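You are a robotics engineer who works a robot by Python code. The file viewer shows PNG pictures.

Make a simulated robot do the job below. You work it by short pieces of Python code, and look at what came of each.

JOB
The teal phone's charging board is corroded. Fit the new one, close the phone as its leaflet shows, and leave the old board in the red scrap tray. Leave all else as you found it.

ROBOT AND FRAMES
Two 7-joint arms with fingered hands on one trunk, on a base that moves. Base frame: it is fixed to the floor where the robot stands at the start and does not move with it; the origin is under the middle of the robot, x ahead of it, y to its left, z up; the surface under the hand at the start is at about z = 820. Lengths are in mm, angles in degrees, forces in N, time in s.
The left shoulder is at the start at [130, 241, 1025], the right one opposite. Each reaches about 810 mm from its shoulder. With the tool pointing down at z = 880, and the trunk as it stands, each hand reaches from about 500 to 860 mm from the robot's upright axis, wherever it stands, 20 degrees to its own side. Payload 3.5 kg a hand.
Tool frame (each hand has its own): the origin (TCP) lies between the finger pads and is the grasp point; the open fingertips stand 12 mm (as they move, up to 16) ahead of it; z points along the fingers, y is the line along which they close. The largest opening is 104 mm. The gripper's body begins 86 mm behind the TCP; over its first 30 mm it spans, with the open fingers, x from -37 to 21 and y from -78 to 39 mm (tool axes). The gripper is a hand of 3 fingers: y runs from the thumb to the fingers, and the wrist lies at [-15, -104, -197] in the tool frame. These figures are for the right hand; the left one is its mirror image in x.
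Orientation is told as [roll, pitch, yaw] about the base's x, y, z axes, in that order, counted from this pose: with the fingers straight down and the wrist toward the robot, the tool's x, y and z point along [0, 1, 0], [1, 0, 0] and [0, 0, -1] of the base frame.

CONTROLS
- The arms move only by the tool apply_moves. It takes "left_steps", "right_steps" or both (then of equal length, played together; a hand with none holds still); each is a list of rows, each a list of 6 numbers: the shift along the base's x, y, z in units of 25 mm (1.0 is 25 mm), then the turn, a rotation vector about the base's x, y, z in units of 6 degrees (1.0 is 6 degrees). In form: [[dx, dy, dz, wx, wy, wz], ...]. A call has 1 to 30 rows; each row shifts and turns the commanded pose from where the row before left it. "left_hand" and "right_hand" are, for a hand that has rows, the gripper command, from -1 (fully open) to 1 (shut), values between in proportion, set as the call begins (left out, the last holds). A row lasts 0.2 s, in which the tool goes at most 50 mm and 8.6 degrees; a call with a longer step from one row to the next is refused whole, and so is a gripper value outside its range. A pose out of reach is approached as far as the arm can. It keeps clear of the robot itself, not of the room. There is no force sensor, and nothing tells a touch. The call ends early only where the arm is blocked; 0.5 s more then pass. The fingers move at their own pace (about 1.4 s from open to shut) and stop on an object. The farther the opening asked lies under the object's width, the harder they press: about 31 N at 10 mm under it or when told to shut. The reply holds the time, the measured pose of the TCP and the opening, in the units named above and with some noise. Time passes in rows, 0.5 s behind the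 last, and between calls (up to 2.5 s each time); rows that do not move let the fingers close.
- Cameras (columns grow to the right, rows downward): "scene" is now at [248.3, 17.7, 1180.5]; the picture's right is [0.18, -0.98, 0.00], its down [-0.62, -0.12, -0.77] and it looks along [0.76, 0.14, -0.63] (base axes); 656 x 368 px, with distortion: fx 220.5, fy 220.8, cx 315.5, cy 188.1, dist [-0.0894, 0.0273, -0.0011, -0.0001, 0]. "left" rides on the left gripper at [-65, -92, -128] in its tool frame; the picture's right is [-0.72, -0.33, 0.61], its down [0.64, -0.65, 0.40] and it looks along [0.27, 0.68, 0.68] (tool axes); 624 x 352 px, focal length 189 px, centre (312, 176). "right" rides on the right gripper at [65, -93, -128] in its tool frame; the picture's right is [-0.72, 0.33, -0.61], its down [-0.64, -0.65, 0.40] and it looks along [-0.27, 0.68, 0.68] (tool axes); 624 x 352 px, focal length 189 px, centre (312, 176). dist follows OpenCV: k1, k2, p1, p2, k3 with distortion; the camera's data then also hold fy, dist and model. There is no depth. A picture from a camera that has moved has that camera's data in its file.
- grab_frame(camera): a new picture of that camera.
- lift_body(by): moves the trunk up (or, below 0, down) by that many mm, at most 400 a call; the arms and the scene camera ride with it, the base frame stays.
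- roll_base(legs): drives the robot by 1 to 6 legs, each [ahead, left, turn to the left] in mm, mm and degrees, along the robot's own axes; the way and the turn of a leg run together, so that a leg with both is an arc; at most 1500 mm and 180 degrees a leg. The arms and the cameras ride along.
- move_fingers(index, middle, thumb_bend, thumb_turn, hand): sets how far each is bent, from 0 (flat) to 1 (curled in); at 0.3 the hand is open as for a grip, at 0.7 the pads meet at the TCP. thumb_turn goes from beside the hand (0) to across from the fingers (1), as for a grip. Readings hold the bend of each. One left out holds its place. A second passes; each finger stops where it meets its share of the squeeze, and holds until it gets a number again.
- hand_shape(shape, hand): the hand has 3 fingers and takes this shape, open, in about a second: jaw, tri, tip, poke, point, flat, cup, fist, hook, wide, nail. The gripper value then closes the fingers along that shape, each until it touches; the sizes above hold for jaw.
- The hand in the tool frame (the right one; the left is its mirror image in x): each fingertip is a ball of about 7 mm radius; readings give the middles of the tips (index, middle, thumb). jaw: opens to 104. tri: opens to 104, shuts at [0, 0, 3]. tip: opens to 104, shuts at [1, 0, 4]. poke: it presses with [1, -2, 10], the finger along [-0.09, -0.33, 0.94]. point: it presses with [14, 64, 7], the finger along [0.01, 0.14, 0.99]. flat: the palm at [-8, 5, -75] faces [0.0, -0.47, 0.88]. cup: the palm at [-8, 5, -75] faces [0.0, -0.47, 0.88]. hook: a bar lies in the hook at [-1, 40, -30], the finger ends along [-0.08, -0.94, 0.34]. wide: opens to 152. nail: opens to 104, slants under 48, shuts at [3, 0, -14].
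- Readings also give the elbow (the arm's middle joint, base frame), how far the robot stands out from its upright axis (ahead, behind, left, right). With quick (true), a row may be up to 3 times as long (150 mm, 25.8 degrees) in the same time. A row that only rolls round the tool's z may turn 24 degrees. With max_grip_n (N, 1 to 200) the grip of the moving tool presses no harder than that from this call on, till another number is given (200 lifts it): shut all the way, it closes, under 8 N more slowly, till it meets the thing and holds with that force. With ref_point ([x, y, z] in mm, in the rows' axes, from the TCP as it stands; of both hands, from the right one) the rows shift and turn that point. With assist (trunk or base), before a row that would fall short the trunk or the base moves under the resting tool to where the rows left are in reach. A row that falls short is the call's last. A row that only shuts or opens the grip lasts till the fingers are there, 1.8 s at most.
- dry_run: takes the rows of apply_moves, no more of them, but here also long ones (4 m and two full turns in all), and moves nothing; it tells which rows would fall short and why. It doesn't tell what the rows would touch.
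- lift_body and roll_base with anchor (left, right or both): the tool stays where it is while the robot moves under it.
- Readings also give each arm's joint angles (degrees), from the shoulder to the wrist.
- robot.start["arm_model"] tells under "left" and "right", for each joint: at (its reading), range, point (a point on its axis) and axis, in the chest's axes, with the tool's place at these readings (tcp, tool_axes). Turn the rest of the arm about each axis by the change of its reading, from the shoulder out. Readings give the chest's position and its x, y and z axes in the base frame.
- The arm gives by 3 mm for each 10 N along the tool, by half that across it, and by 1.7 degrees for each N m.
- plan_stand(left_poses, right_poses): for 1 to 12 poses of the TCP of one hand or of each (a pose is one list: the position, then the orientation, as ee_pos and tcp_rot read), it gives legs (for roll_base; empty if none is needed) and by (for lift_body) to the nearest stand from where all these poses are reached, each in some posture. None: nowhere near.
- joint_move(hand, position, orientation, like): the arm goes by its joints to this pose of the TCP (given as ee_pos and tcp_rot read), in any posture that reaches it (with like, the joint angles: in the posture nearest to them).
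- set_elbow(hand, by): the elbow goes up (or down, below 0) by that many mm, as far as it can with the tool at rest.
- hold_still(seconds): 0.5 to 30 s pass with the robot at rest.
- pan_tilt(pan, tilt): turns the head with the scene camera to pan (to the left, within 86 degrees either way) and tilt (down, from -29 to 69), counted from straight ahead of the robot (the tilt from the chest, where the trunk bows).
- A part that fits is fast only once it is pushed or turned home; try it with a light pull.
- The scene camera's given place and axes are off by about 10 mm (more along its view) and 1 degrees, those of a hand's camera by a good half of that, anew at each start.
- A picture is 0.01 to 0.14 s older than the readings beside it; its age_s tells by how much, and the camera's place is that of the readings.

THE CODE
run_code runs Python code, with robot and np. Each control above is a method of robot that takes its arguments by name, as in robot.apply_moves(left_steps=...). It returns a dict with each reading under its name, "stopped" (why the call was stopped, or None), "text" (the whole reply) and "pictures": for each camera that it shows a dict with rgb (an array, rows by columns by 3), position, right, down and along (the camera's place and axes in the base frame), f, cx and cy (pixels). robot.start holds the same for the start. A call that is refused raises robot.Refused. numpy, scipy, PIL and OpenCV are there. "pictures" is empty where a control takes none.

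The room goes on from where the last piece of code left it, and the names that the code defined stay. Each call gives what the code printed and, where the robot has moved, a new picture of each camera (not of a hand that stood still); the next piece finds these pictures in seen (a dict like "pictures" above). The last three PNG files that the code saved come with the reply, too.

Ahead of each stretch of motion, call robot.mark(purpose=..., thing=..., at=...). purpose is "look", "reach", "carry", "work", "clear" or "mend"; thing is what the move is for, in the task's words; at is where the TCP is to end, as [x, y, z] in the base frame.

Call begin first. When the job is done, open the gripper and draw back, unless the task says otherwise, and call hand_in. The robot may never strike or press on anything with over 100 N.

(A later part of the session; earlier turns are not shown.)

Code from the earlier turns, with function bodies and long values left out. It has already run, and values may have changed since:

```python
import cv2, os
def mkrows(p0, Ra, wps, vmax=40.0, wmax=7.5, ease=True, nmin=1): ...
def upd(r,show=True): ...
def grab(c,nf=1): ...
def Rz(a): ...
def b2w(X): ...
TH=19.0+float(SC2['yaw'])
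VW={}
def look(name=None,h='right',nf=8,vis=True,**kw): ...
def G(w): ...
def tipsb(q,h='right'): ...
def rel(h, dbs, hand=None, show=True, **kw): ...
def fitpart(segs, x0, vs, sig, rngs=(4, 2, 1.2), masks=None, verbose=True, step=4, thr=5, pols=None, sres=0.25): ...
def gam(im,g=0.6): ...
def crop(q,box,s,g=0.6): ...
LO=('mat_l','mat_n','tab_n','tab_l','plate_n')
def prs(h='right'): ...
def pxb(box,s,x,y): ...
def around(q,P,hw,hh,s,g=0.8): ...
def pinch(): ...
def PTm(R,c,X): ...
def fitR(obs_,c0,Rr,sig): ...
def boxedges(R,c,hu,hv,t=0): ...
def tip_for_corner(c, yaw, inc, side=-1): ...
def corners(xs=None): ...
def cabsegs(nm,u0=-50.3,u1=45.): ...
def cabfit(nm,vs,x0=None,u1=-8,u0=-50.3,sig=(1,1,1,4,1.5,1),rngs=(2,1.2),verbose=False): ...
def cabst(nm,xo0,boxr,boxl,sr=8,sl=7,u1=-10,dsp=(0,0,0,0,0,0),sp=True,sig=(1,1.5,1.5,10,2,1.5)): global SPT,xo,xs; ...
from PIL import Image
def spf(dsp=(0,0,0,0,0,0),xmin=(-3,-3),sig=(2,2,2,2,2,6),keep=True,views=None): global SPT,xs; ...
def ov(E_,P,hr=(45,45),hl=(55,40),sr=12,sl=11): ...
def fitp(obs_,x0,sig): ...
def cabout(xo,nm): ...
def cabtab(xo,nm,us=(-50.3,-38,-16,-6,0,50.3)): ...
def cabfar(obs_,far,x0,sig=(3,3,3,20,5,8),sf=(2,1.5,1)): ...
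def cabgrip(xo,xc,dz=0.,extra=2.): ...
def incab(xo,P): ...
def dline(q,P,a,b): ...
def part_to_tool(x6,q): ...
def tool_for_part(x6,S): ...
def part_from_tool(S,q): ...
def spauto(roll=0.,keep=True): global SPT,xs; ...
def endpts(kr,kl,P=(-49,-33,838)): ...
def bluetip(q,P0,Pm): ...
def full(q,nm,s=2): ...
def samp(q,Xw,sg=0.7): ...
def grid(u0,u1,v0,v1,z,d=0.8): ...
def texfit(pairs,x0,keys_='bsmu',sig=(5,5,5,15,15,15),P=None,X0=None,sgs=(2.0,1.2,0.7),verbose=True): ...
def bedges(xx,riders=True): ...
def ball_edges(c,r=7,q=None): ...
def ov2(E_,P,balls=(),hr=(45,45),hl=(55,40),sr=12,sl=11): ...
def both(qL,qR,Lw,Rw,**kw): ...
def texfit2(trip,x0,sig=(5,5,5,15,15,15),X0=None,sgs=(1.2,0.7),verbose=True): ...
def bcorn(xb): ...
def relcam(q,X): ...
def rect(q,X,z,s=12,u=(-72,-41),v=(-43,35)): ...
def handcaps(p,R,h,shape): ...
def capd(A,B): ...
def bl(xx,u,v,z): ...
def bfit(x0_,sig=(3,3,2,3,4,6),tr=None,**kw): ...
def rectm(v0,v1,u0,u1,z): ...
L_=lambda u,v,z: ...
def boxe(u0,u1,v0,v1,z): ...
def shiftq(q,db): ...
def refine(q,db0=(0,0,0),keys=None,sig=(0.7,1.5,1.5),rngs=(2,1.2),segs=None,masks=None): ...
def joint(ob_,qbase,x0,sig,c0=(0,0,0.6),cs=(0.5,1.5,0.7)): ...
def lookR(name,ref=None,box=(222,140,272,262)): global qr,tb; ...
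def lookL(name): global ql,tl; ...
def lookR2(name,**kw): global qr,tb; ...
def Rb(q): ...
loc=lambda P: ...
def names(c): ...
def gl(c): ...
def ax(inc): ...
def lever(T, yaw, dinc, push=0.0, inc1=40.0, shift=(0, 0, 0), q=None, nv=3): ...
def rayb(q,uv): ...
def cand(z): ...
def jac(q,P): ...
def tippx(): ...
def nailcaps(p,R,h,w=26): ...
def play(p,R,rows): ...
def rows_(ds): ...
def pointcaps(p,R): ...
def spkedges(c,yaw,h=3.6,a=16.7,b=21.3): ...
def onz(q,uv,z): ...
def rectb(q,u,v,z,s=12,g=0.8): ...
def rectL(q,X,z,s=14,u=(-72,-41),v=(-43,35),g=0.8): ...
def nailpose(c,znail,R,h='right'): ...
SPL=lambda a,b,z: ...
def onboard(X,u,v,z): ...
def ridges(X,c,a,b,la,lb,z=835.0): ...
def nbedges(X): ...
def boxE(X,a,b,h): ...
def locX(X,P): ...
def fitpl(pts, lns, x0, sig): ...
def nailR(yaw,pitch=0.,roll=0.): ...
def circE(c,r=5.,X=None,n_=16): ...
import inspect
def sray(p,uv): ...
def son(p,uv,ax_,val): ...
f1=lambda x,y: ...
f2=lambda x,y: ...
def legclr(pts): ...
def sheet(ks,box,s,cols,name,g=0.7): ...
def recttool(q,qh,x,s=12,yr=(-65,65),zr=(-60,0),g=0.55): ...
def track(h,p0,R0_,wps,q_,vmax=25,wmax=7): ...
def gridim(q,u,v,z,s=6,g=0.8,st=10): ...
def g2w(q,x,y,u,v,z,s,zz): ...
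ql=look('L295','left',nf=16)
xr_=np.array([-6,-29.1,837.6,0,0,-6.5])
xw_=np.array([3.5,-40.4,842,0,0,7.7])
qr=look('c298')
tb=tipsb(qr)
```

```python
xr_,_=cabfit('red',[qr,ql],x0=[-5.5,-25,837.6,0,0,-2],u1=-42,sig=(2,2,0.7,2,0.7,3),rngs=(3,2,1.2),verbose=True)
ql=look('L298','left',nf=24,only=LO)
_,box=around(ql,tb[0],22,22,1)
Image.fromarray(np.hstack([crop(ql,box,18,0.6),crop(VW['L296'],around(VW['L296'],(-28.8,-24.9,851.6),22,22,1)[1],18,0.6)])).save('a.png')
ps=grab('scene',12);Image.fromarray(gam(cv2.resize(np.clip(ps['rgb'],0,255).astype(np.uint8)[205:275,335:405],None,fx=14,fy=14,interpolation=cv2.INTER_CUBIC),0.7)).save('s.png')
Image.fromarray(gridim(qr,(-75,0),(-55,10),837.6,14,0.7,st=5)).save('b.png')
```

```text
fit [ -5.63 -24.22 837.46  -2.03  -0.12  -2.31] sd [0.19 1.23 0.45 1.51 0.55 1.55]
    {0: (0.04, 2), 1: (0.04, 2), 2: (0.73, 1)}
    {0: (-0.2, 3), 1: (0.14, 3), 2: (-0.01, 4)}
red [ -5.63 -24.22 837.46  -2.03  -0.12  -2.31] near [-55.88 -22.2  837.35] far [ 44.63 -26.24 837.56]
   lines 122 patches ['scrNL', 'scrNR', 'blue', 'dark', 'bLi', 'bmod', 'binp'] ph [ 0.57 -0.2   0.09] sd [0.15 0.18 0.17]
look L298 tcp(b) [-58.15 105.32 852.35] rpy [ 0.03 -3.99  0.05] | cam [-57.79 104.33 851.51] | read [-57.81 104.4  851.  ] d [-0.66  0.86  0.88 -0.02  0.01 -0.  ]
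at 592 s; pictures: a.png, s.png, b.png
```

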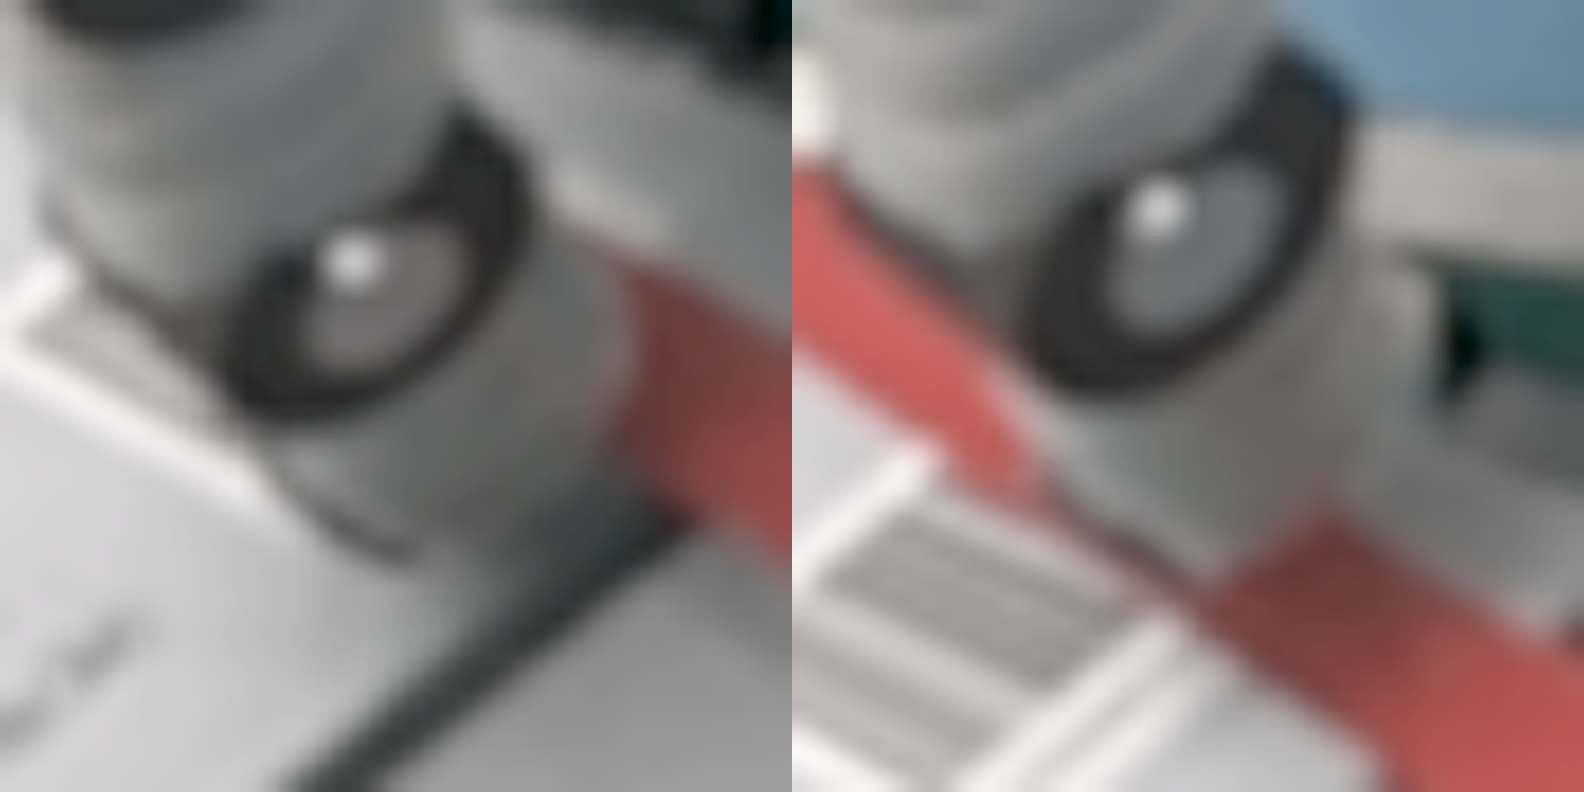

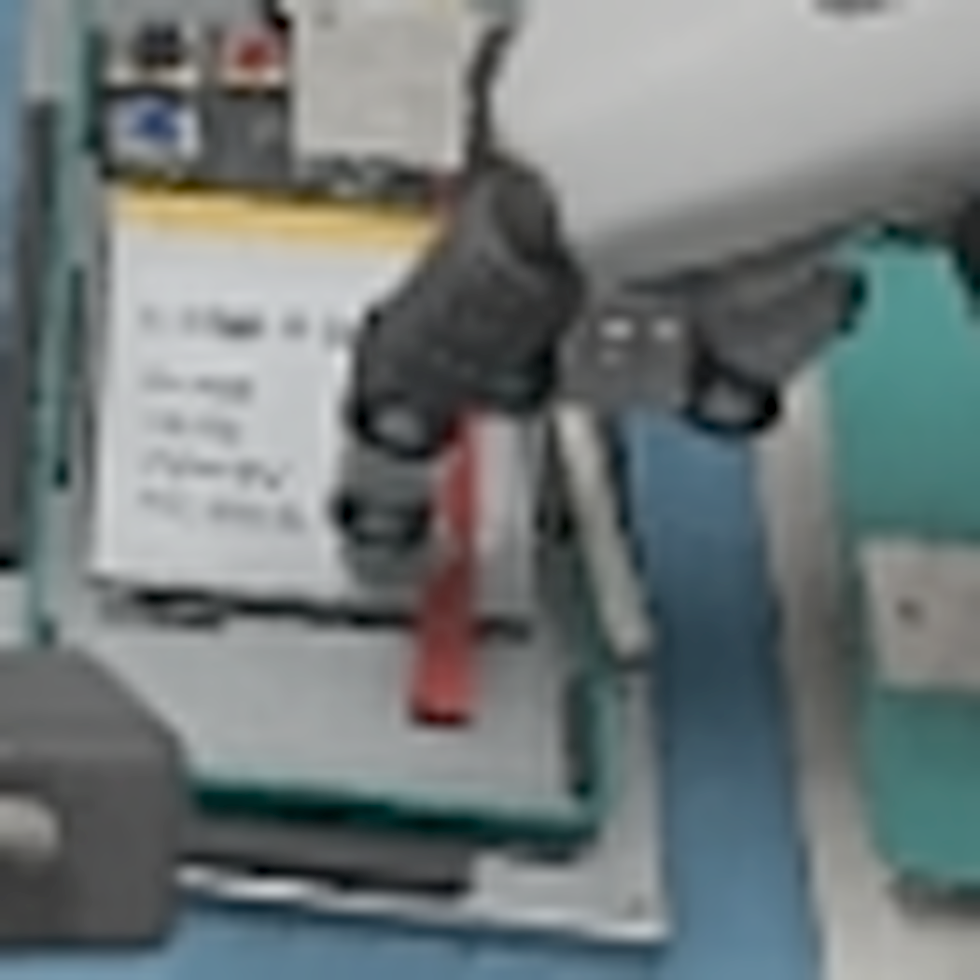

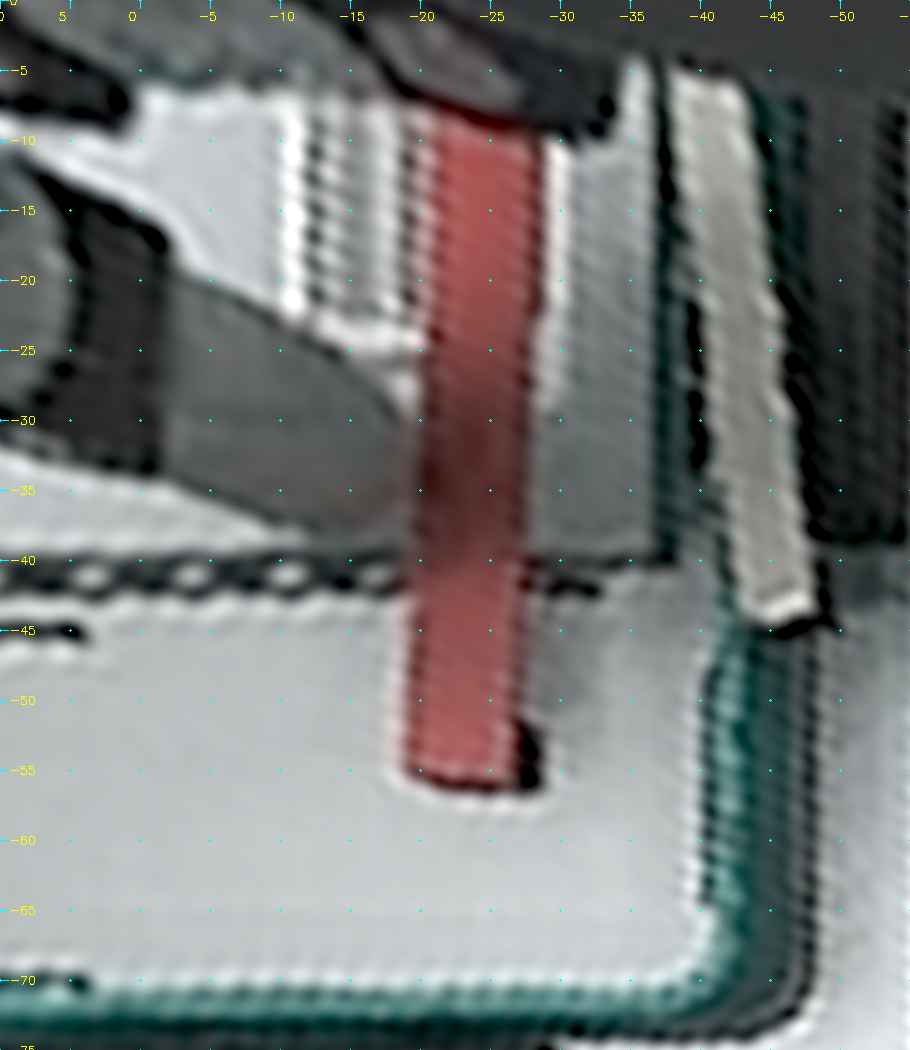

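```python
def ontool(q,uv,qh,x):
    o,d=rayb(q,uv);o=(b2w(o)-qh['tcp'])@qh['Rt'];d=(Rz(TH)@d)@qh['Rt'];return (o+d*(x-o[0])/d[0]).round(1)
print('DIP',ontool(ql,pxb(box,18,385,298),qr,6.5),'PIP',ontool(ql,pxb((352,50),10,585,265),qr,7.5),'nail',ontool(ql,pxb(box,18,405,555),qr,2.5),ontool(ql,pxb(box,18,340,530),qr,-0.5),qr['state']['right_fingertips'],qr['state']['right_bend'])
Image.fromarray(recttool(ql,qr,0,s=14,yr=(10,75),zr=(-50,18))).save('a.png')
Image.fromarray(crop(VW['c225'],(180,0,460,200),5,0.6)).save('b.png')
```

```text
DIP [ 6.5 44.4 -9.4] PIP [  7.5  42.5 -32.6] nail [ 2.5 47.4  7.8] [-0.5 48.4  6.9] [[-0.3, 43.6, 3.6], [-9.7, -4.7, -47.9], [0.2, -46.2, 3.3]] [0.41, 0.93, 0.41, 0.99]
cam in tool [ 127.12   78.66 -125.97] [[-0.3, 43.6, 3.6], [-9.7, -4.7, -47.9], [0.2, -46.2, 3.3]]
at 592 s; pictures: a.png, b.png
```

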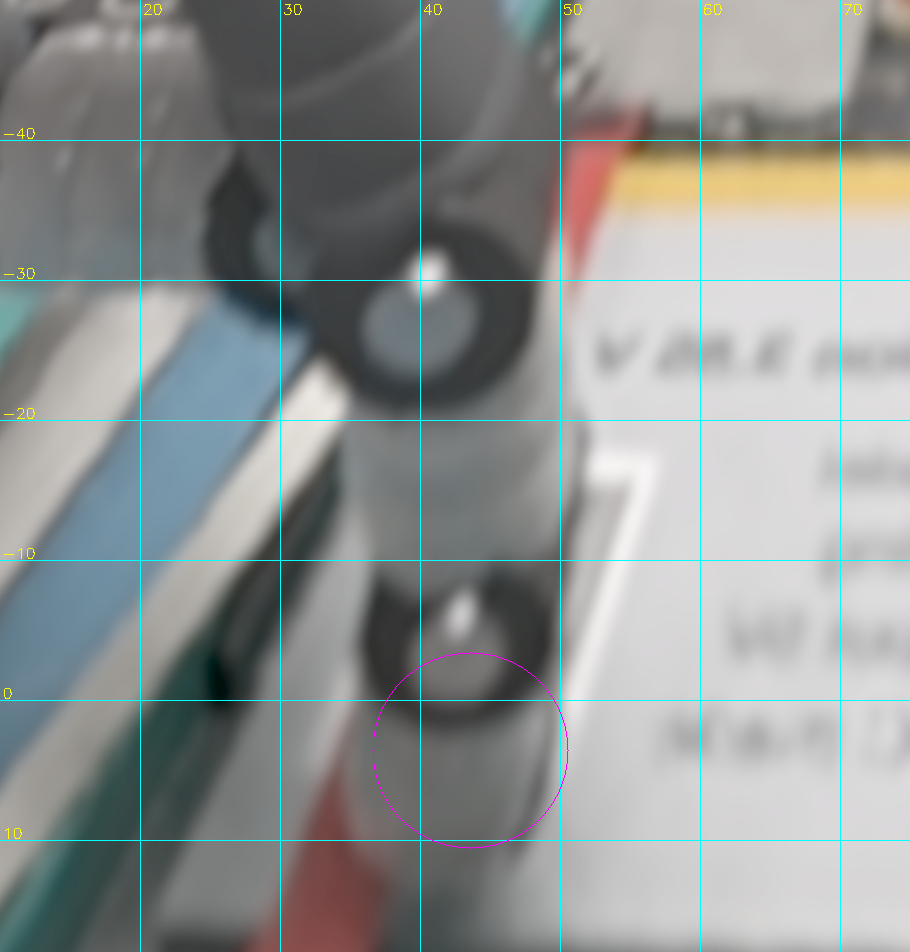

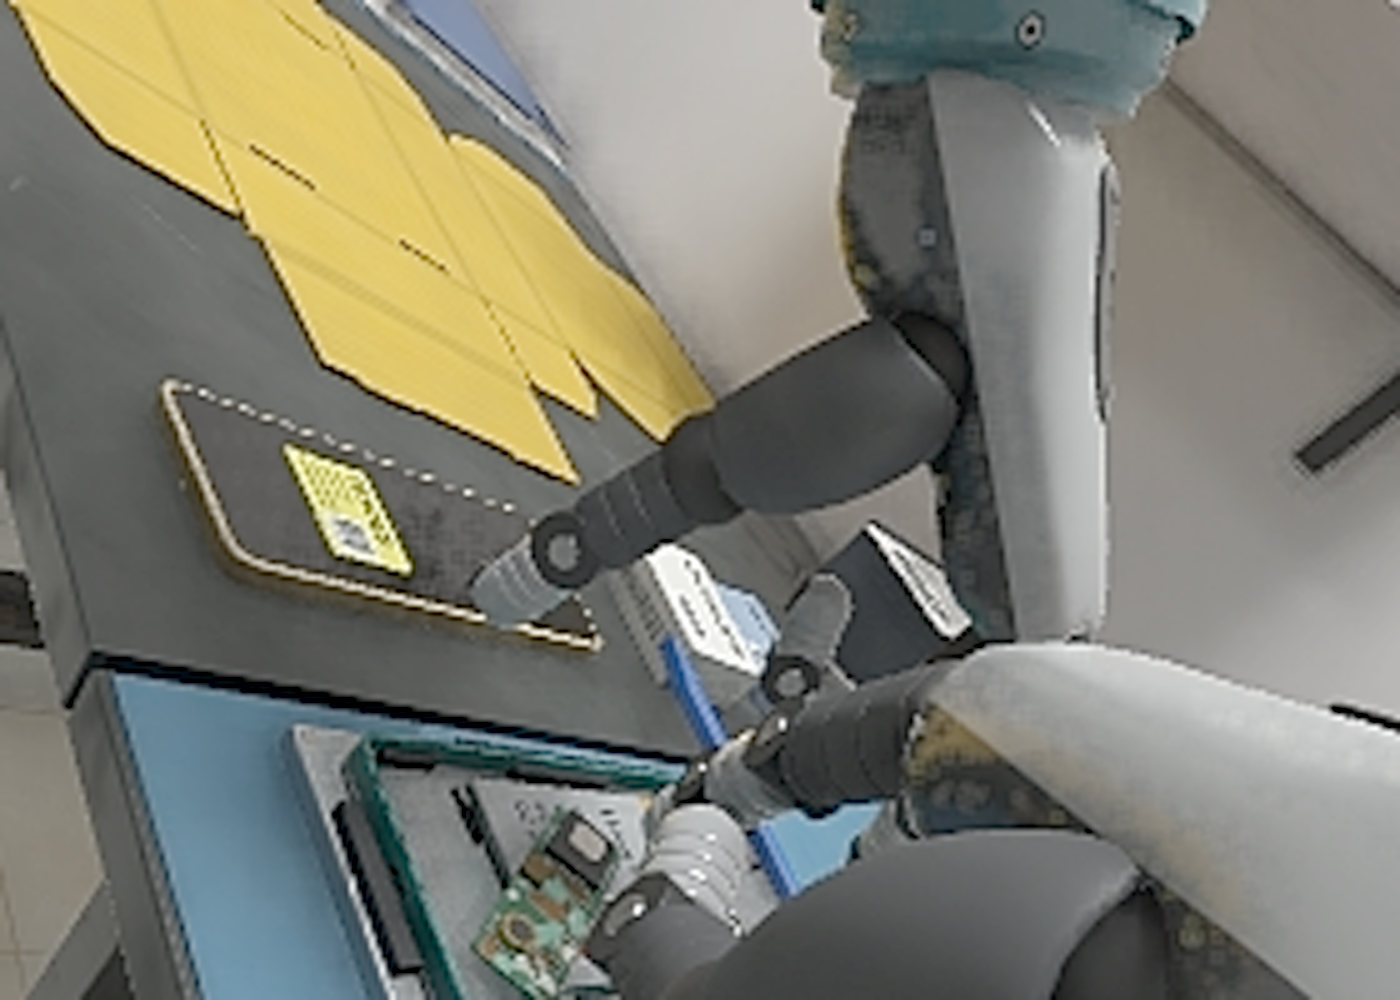

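```python
robot.mark(purpose='mend',thing='red cable',at=[float(v) for v in qr['tcp']+Rz(TH)@np.array([0,4,-1.3])])
rel('right',[(0.3,-2,1.8),(0.3,-5,0.4),(0,-3.3,-0.5),(0,0,-2),(0,0,-1.1)])
qr=look('c299');tb=tipsb(qr);print(tb)
Image.fromarray(gridim(qr,(-75,0),(-55,10),837.6,10,0.7,st=5)).save('b.png')
```

```text
t 593.3 stop None [-35.66 -67.52 850.  ] [-0.1, 4.5, 103.4] w 75.6 [[0.0, 43.3, 4.5], [-9.7, -4.7, -47.9], [0.2, -46.2, 3.3]]
   lines 165 patches ['scrNL', 'scrNR', 'tph_nr'] ph [0.05 0.35 0.  ] sd [0.13 0.14 0.17]
look c299 tcp(b) [-36.92 -66.18 851.7 ] rpy [-0.02  4.54 84.18] | cam [-37.04 -66.61 851.26] | read [-35.66 -67.52 850.  ] d [ 0.03  0.44  0.46  0.01  0.04 -0.03]
[[ -32.58  -23.6   843.78]
 [ -27.38  -68.05  899.82]
 [ -41.82 -112.24  852.06]]
at 593 s; pictures: scene, right, b.png
```

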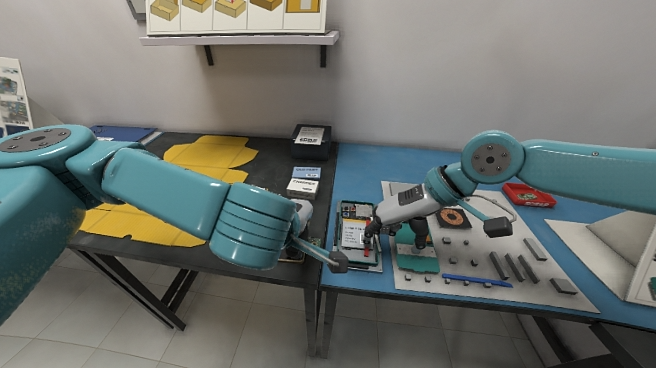

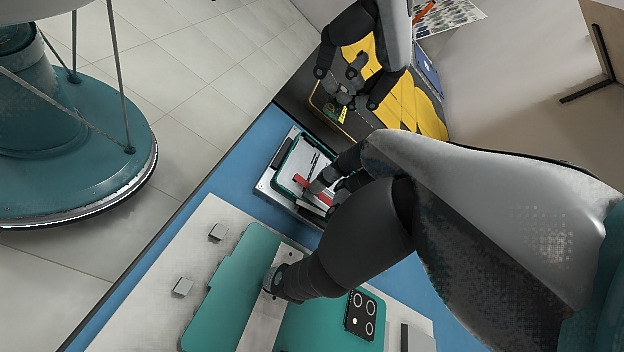

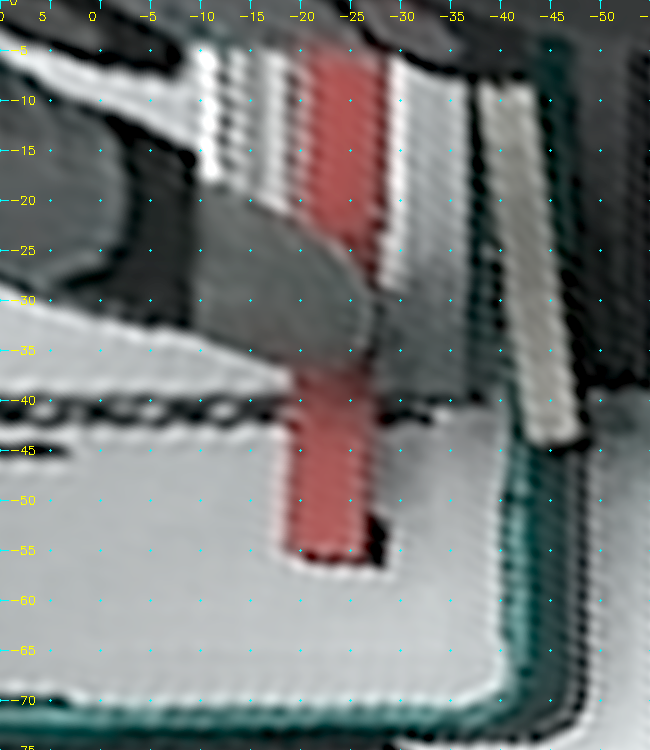

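```python
rel('right',[(0,2,0.2),(0,2.5,0),(0,1.5,0)])
qr=look('c300');tb=tipsb(qr);print(tb);lookL('L300')
Image.fromarray(gridim(qr,(-75,0),(-55,10),837.6,10,0.7,st=5)).save('b.png')
Image.fromarray(gridim(ql,(-75,60),(-55,10),837.6,7,0.7,st=5)).save('a.png')
```

```text
t 594.3 stop None [-35.74 -62.3  850.9 ] [-0.1, 4.6, 103.4] w 73.3 [[0.0, 43.3, 4.5], [-9.7, -4.7, -47.9], [0.2, -46.2, 3.3]]
   lines 162 patches ['scrNL', 'scrNR', 'tph_nr'] ph [0.05 0.35 0.  ] sd [0.13 0.14 0.17]
look c300 tcp(b) [-37.38 -61.89 850.79] rpy [ 0.01  4.6  84.17] | cam [-37.17 -62.56 850.39] | read [-35.74 -62.3  850.9 ] d [-0.59  0.6   0.37 -0.02 -0.08  0.01]
[[ -33.04  -19.31  842.83]
 [ -27.81  -63.72  898.91]
 [ -42.29 -107.94  851.2 ]]
   lines 122 patches ['scrNL', 'scrNR', 'tph_nr', 'blue', 'dark', 'bLi', 'bmod', 'binp'] ph [0.71 0.27 0.07] sd [0.15 0.18 0.16]
look L300 tcp(b) [-58.23 105.45 852.5 ] rpy [ 0.04 -4.01  0.06] | cam [-57.86 104.39 851.75] | read [-57.87 104.53 851.2 ] d [-0.69  0.9   0.78 -0.01  0.01  0.  ]
at 594 s; pictures: scene, right, b.png, a.png
```

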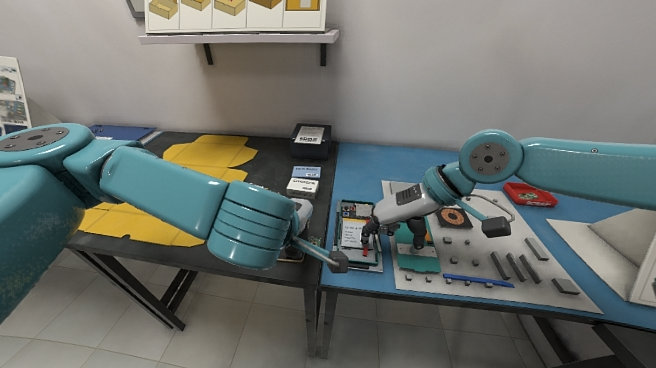

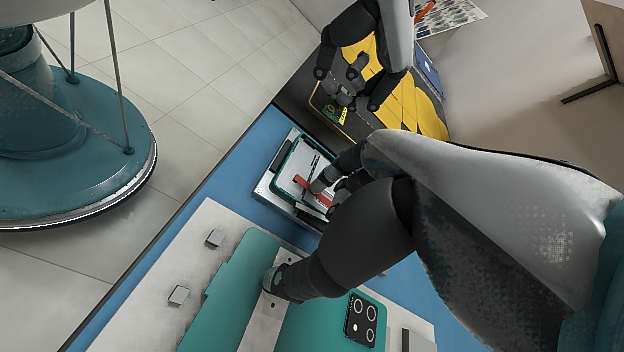

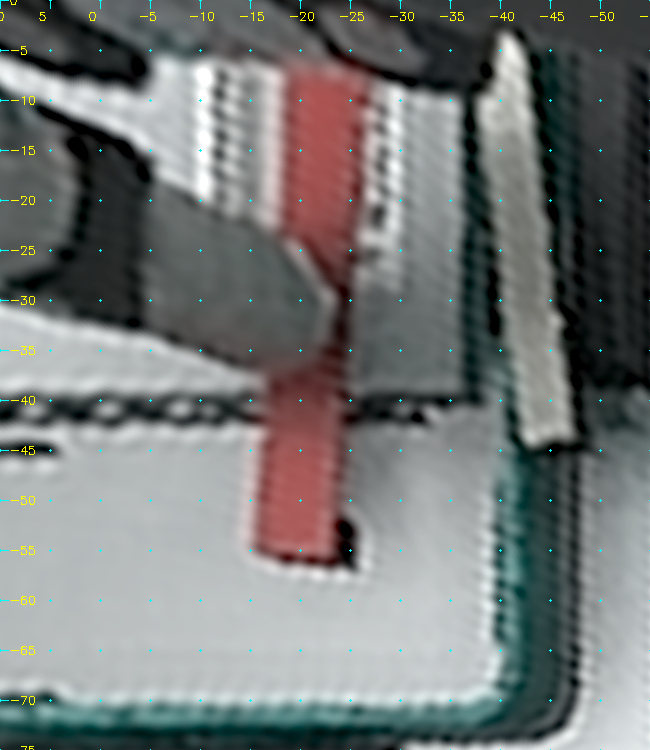

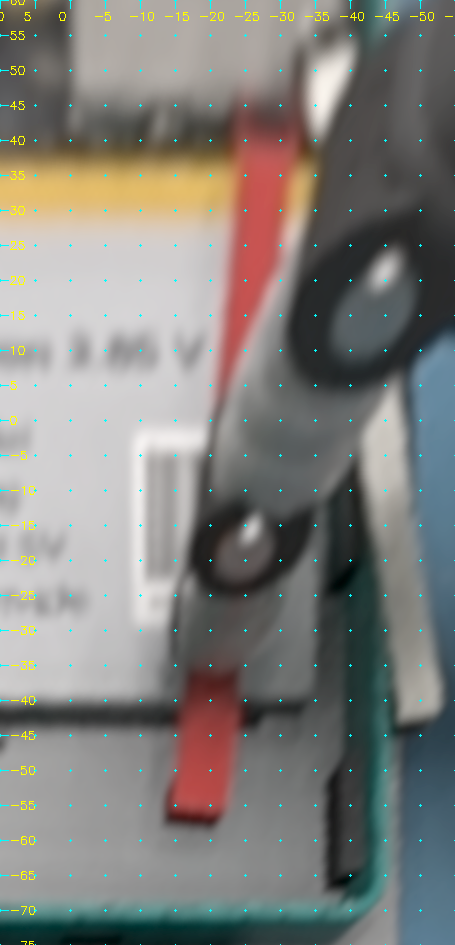

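```python
rel('right',[(0,2,0.4),(0,3,0),(0,3,0),(0,2,0)])
qr=look('c301');tb=tipsb(qr);print(tb);lookL('L301')
Image.fromarray(gridim(qr,(-75,0),(-55,10),837.6,10,0.7,st=5)).save('b.png')
Image.fromarray(gridim(ql,(-75,60),(-55,10),837.6,7,0.7,st=5)).save('a.png')
```

```text
t 595.4 stop None [-36.46 -52.83 851.2 ] [-0.1, 4.6, 103.6] w 77.8 [[0.6, 46.1, 3.3], [-9.7, -4.7, -47.9], [0.2, -46.2, 3.3]]
   lines 155 patches ['scrNL', 'scrNR', 'tph_nr'] ph [0.05 0.35 0.  ] sd [0.15 0.14 0.16]
look c301 tcp(b) [-38.14 -51.13 851.4 ] rpy [-0.04  4.7  84.22] | cam [-36.77 -52.57 851.89] | read [-36.46 -52.83 851.2 ] d [-1.74  0.98 -0.44 -0.01  0.04 -0.05]
[[-34.13  -5.63 844.33]
 [-28.6  -52.86 899.53]
 [-43.   -97.19 851.89]]
   lines 121 patches ['scrNL', 'scrNR', 'blue', 'dark', 'bLi', 'bmod', 'binp'] ph [0.71 0.25 0.08] sd [0.15 0.18 0.17]
look L301 tcp(b) [-58.19 105.38 852.27] rpy [ 0.05 -3.98  0.05] | cam [-57.92 104.39 851.5 ] | read [-57.87 104.53 851.  ] d [-0.57  0.87  0.8  -0.01  0.01 -0.01]
at 595 s; pictures: scene, right, b.png, a.png
```

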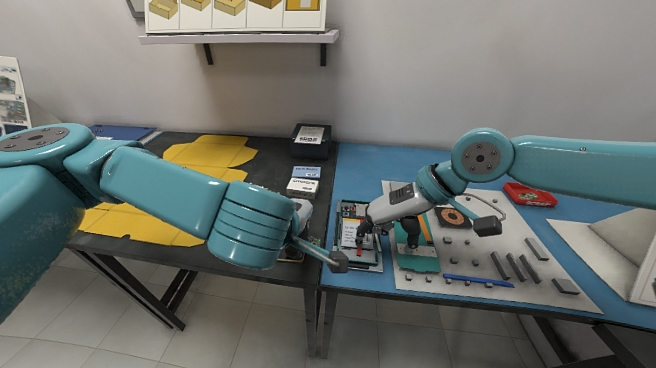

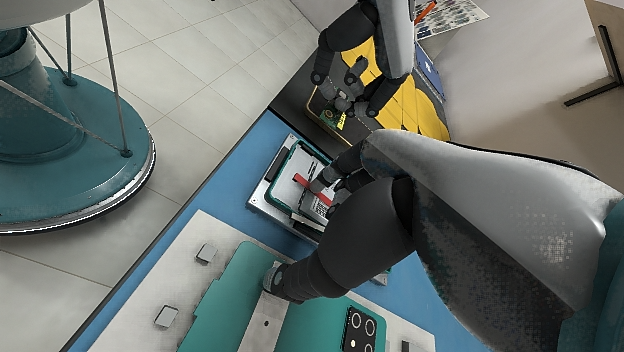

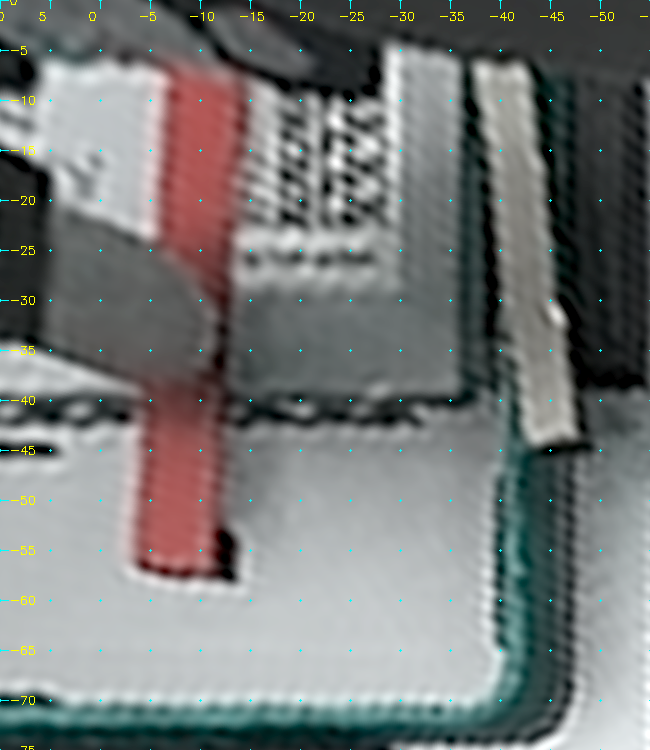

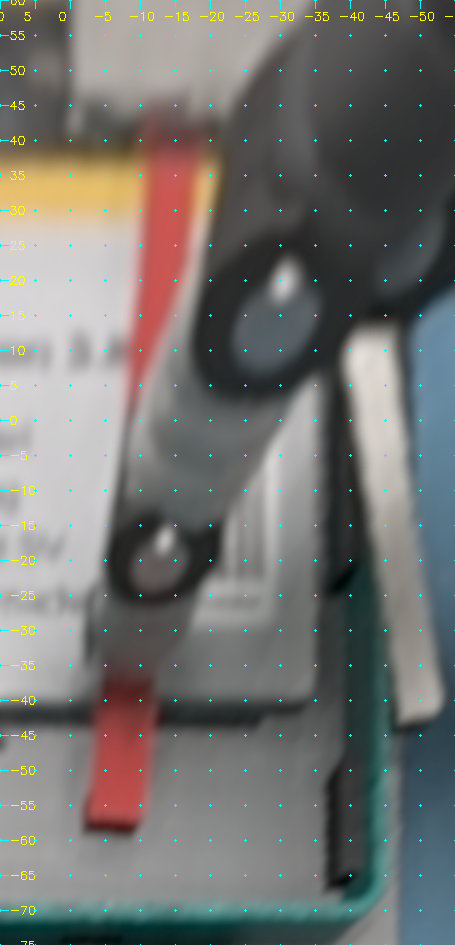

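```python
Rr=nailR(85.7,1.5);pr_=nailpose((-53.7,-6.2),843,Rr)
robot.mark(purpose='reach',thing='red cable',at=[float(v) for v in pr_-[0,0,8.5]])
rel('right',[(0,0,3),(-1,2,5)],show=False)
p0_=qr['tcp']+Rz(TH)@np.array([-1,2,8.])
rows=mkrows(p0_,qr['Rt'],[(pr_+Rz(TH)@np.array([3,-8,22]),Rr),(pr_,Rr)],10,7)
upd(robot.apply_moves(right_steps=rows,right_hand=G(13)),False);prs()
qr=look('c302');tb=tipsb(qr);print(tb);lookL('L302')
xr_,_=cabfit('red',[qr,ql],x0=[-7.1,-11.1,837.5,0,0,-4.3],u1=-10,sig=(2,2,0.7,2,0.7,3),rngs=(2,1.2),verbose=True)
ov2(cabout(xr_,'red'),(-50,-8,840),balls=[tb[0],tb[2]],hr=(45,40),hl=(55,42),sr=11,sl=10)
```

```text
t 598.1 [-48.14  -7.13 833.9 ] [0.1, 2.0, 105.0] w 15.0 [[3.1, 13.0, -13.8], [-9.7, -4.7, -47.9], [1.8, -16.6, -15.5]] [0.73, 0.93, 0.5, 1.0]
   lines 122 patches ['scrNL', 'scrNR', 'tph_nr'] ph [0.05 0.35 0.  ] sd [0.14 0.13 0.15]
look c302 tcp(b) [-49.25  -6.41 833.77] rpy [ 0.08  2.04 85.64] | cam [-48.46  -6.2  833.36] | read [-48.14  -7.13 833.9 ] d [-0.73 -0.45  0.4   0.01  0.01 -0.06]
[[-51.29   7.27 847.1 ]
 [-39.74 -10.14 881.79]
 [-52.24 -22.27 849.85]]
   lines 115 patches ['scrNL', 'scrNR'] ph [0.05 0.35 0.  ] sd [0.16 0.19 0.16]
look L302 tcp(b) [-58.05 105.38 852.12] rpy [ 0.05 -3.98  0.05] | cam [-57.82 104.42 851.46] | read [-57.87 104.53 850.9 ] d [-0.54  0.84  0.67  0.    0.01 -0.01]
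fit [ -8.88 -10.46 837.56   1.44  -0.36  -4.53] sd [0.2  0.19 0.28 1.41 0.47 0.33]
    {0: (-0.07, 19), 1: (-0.01, 12), 2: (-0.99, 2)}
    {0: (0.16, 17), 1: (-0.18, 17), 2: (0.02, 4)}
red [ -8.88 -10.46 837.56   1.44  -0.36  -4.53] near [-59.02  -6.49 837.24] far [ 41.26 -14.44 837.87]
r.png (260, 180, 350, 260) 11
l.png (375, 81, 485, 165) 10
at 598 s; pictures: scene, right, r.png, l.png
```

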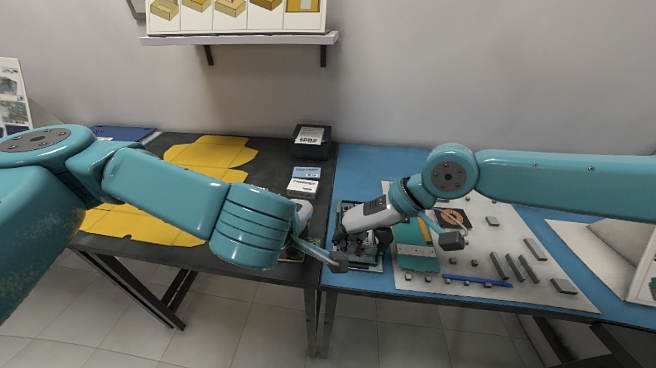

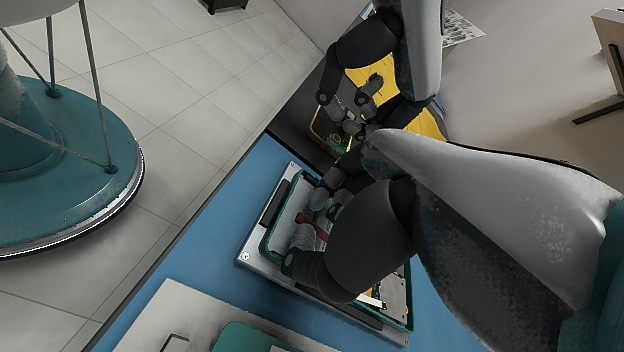

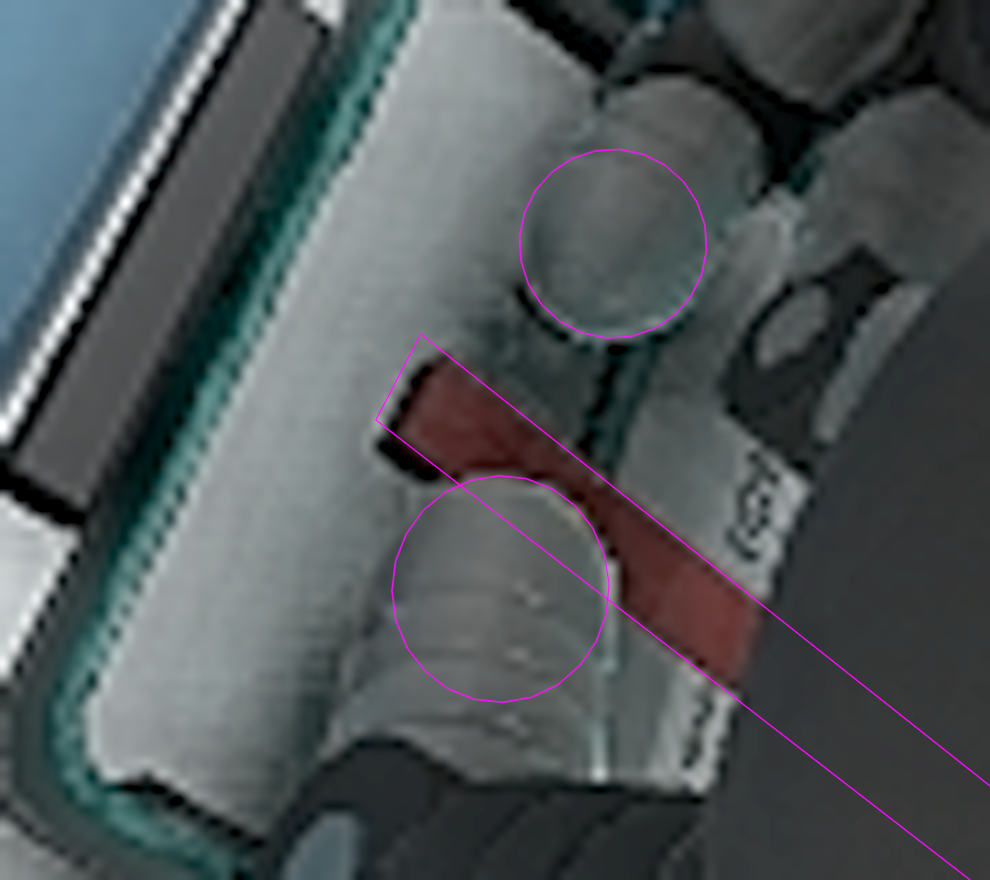

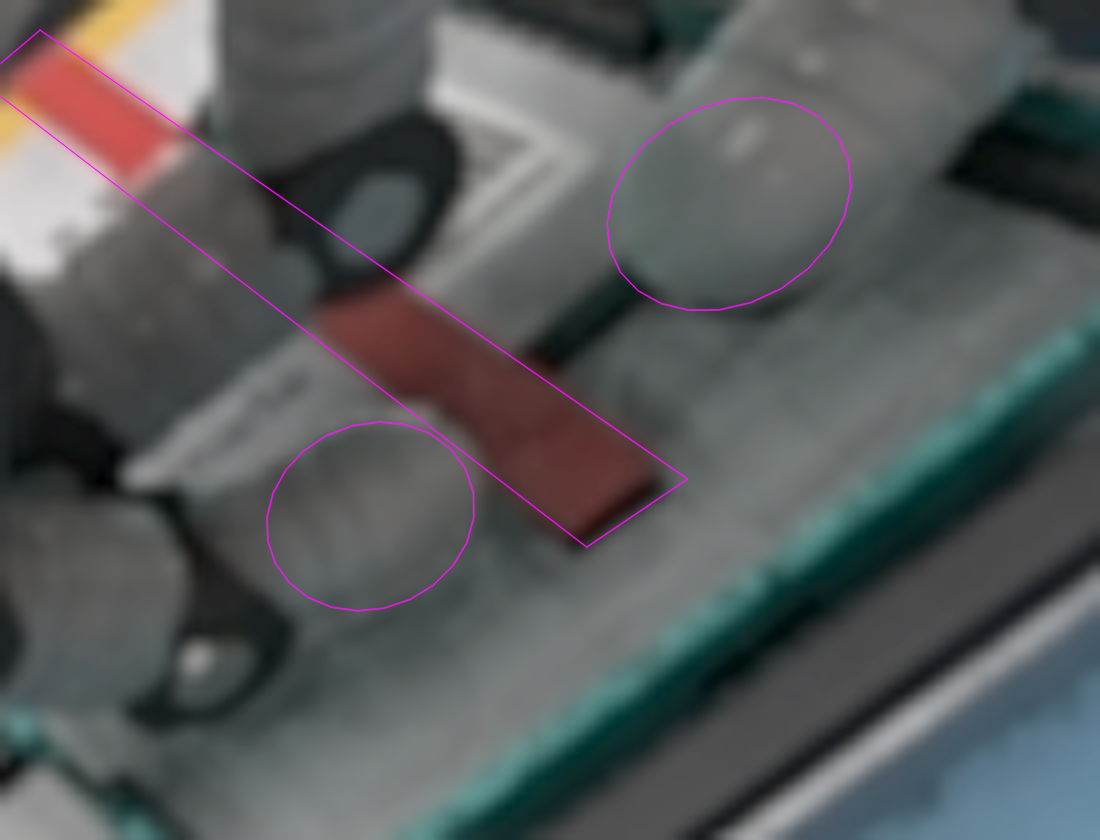

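```python
rel('right',[(-1.2,0.5,-2,0.5,0,0),(-1.0,0.4,-2.6,0.5,0,0),(0,0,-1.6)])
qr=look('c303');tb=tipsb(qr);print(tb);lookL('L303')
xr_[:3]+=[1.5,-0.12,0]
ov2(cabout(xr_,'red'),(-52,-8,840),balls=[tb[0],tb[2]],hr=(45,40),hl=(55,42),sr=11,sl=10)
```

```text
t 599.1 stop None [-52.42  -5.74 827.2 ] [0.4, 0.9, 105.0] w 13.2 [[3.1, 13.0, -13.8], [-9.5, -4.2, -47.5], [1.8, -15.1, -15.0]]
   lines 110 patches ['scrNL', 'scrNR', 'tph_nr'] ph [0.05 0.35 0.  ] sd [0.14 0.13 0.18]
look c303 tcp(b) [-52.82  -4.61 827.84] rpy [ 0.44  0.99 85.68] | cam [-53.04  -4.34 828.33] | read [-52.42  -5.74 827.2 ] d [ 0.26 -0.15 -0.48 -0.01 -0.   -0.02]
[[-54.81   8.81 841.43]
 [-43.23  -8.73 875.33]
 [-55.61 -19.28 843.11]]
   lines 113 patches ['scrNL', 'scrNR'] ph [0.05 0.35 0.  ] sd [0.16 0.19 0.16]
look L303 tcp(b) [-58.04 105.45 852.31] rpy [ 0.04 -3.99  0.05] | cam [-57.8  104.42 851.48] | read [-57.75 104.59 851.  ] d [-0.57  0.9   0.84  0.    0.01 -0.01]
r.png (265, 181, 355, 261) 11
l.png (377, 82, 487, 166) 10
at 599 s; pictures: scene, right, r.png, l.png
```

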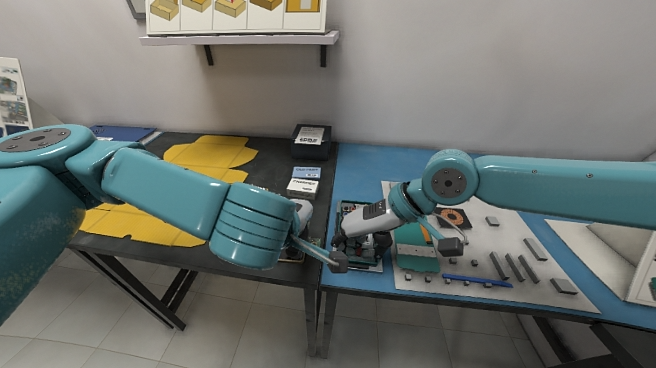

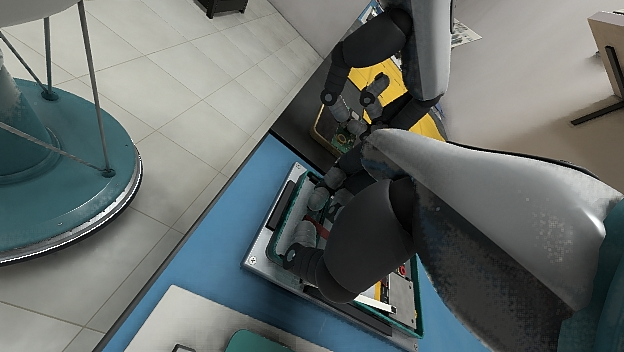

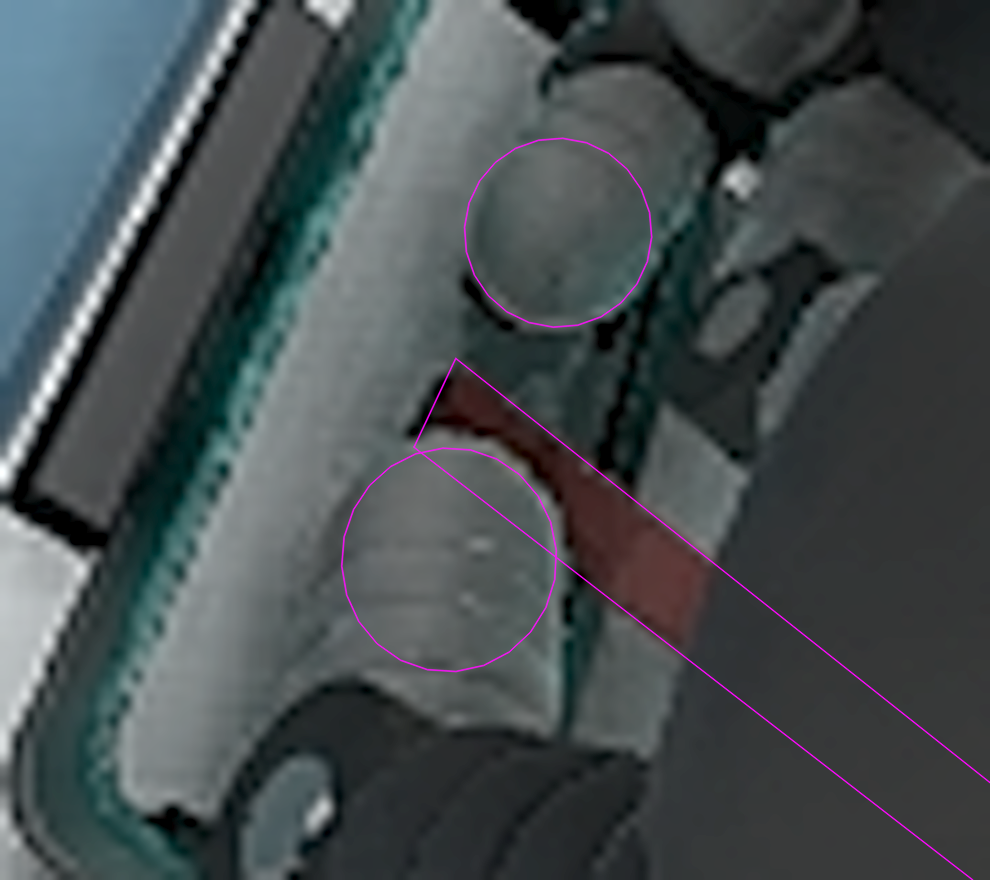

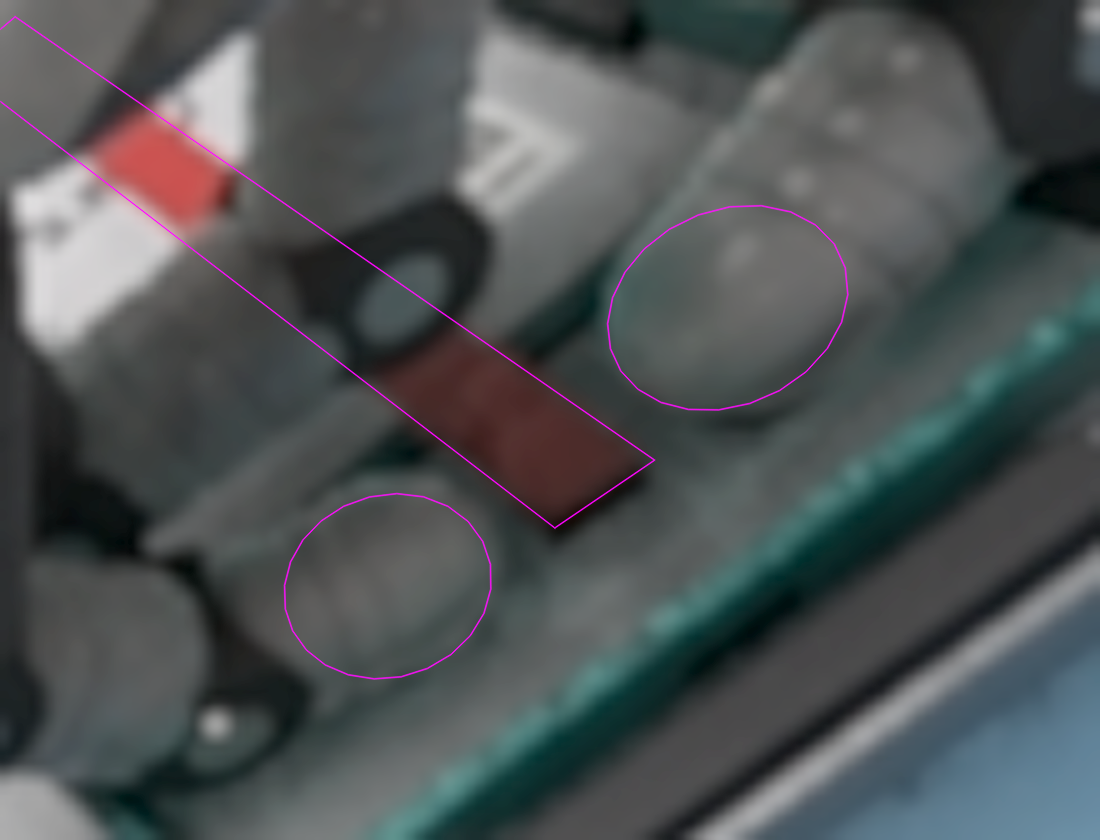

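```python
rel('right',[(0.6,-0.3,-0.9)],show=False)
rel('right',[(0,0,0)],hand=1,max_grip_n=5)
qr=look('c304');tb=tipsb(qr);print(tb);lookL('L304')
ov2(cabout(xr_,'red'),(-35,-8,840),balls=[tb[0],tb[2]],hr=(55,50),hl=(70,55),sr=9,sl=8)
```

```text
t 601.0 stop None [-50.54  -7.03 825.6 ] [0.4, 1.1, 105.0] w 3.2 [[5.2, 6.8, -12.6], [-8.7, -4.1, -51.7], [3.2, -11.0, -15.9]]
   lines 111 patches ['scrNL', 'scrNR', 'tph_nr'] ph [0.05 0.35 0.  ] sd [0.14 0.13 0.17]
look c304 tcp(b) [-52.59  -5.41 826.51] rpy [ 0.31  1.03 85.7 ] | cam [-52.2  -5.7 825.9] | read [-50.54  -7.03 825.6 ] d [-0.52  0.17  0.61  0.01  0.01 -0.04]
[[-57.18   1.98 839.01]
 [-43.87  -9.25 878.23]
 [-56.5  -15.86 842.62]]
   lines 113 patches ['scrNL', 'scrNR'] ph [0.05 0.35 0.  ] sd [0.16 0.19 0.16]
look L304 tcp(b) [-58.05 105.44 852.22] rpy [ 0.04 -3.98  0.05] | cam [-57.8  104.41 851.47] | read [-57.75 104.59 850.9 ] d [-0.58  0.89  0.75  0.    0.01 -0.01]
r.png (273, 180, 383, 280) 9
l.png (346, 60, 486, 170) 8
at 601 s; pictures: scene, right, r.png, l.png
```

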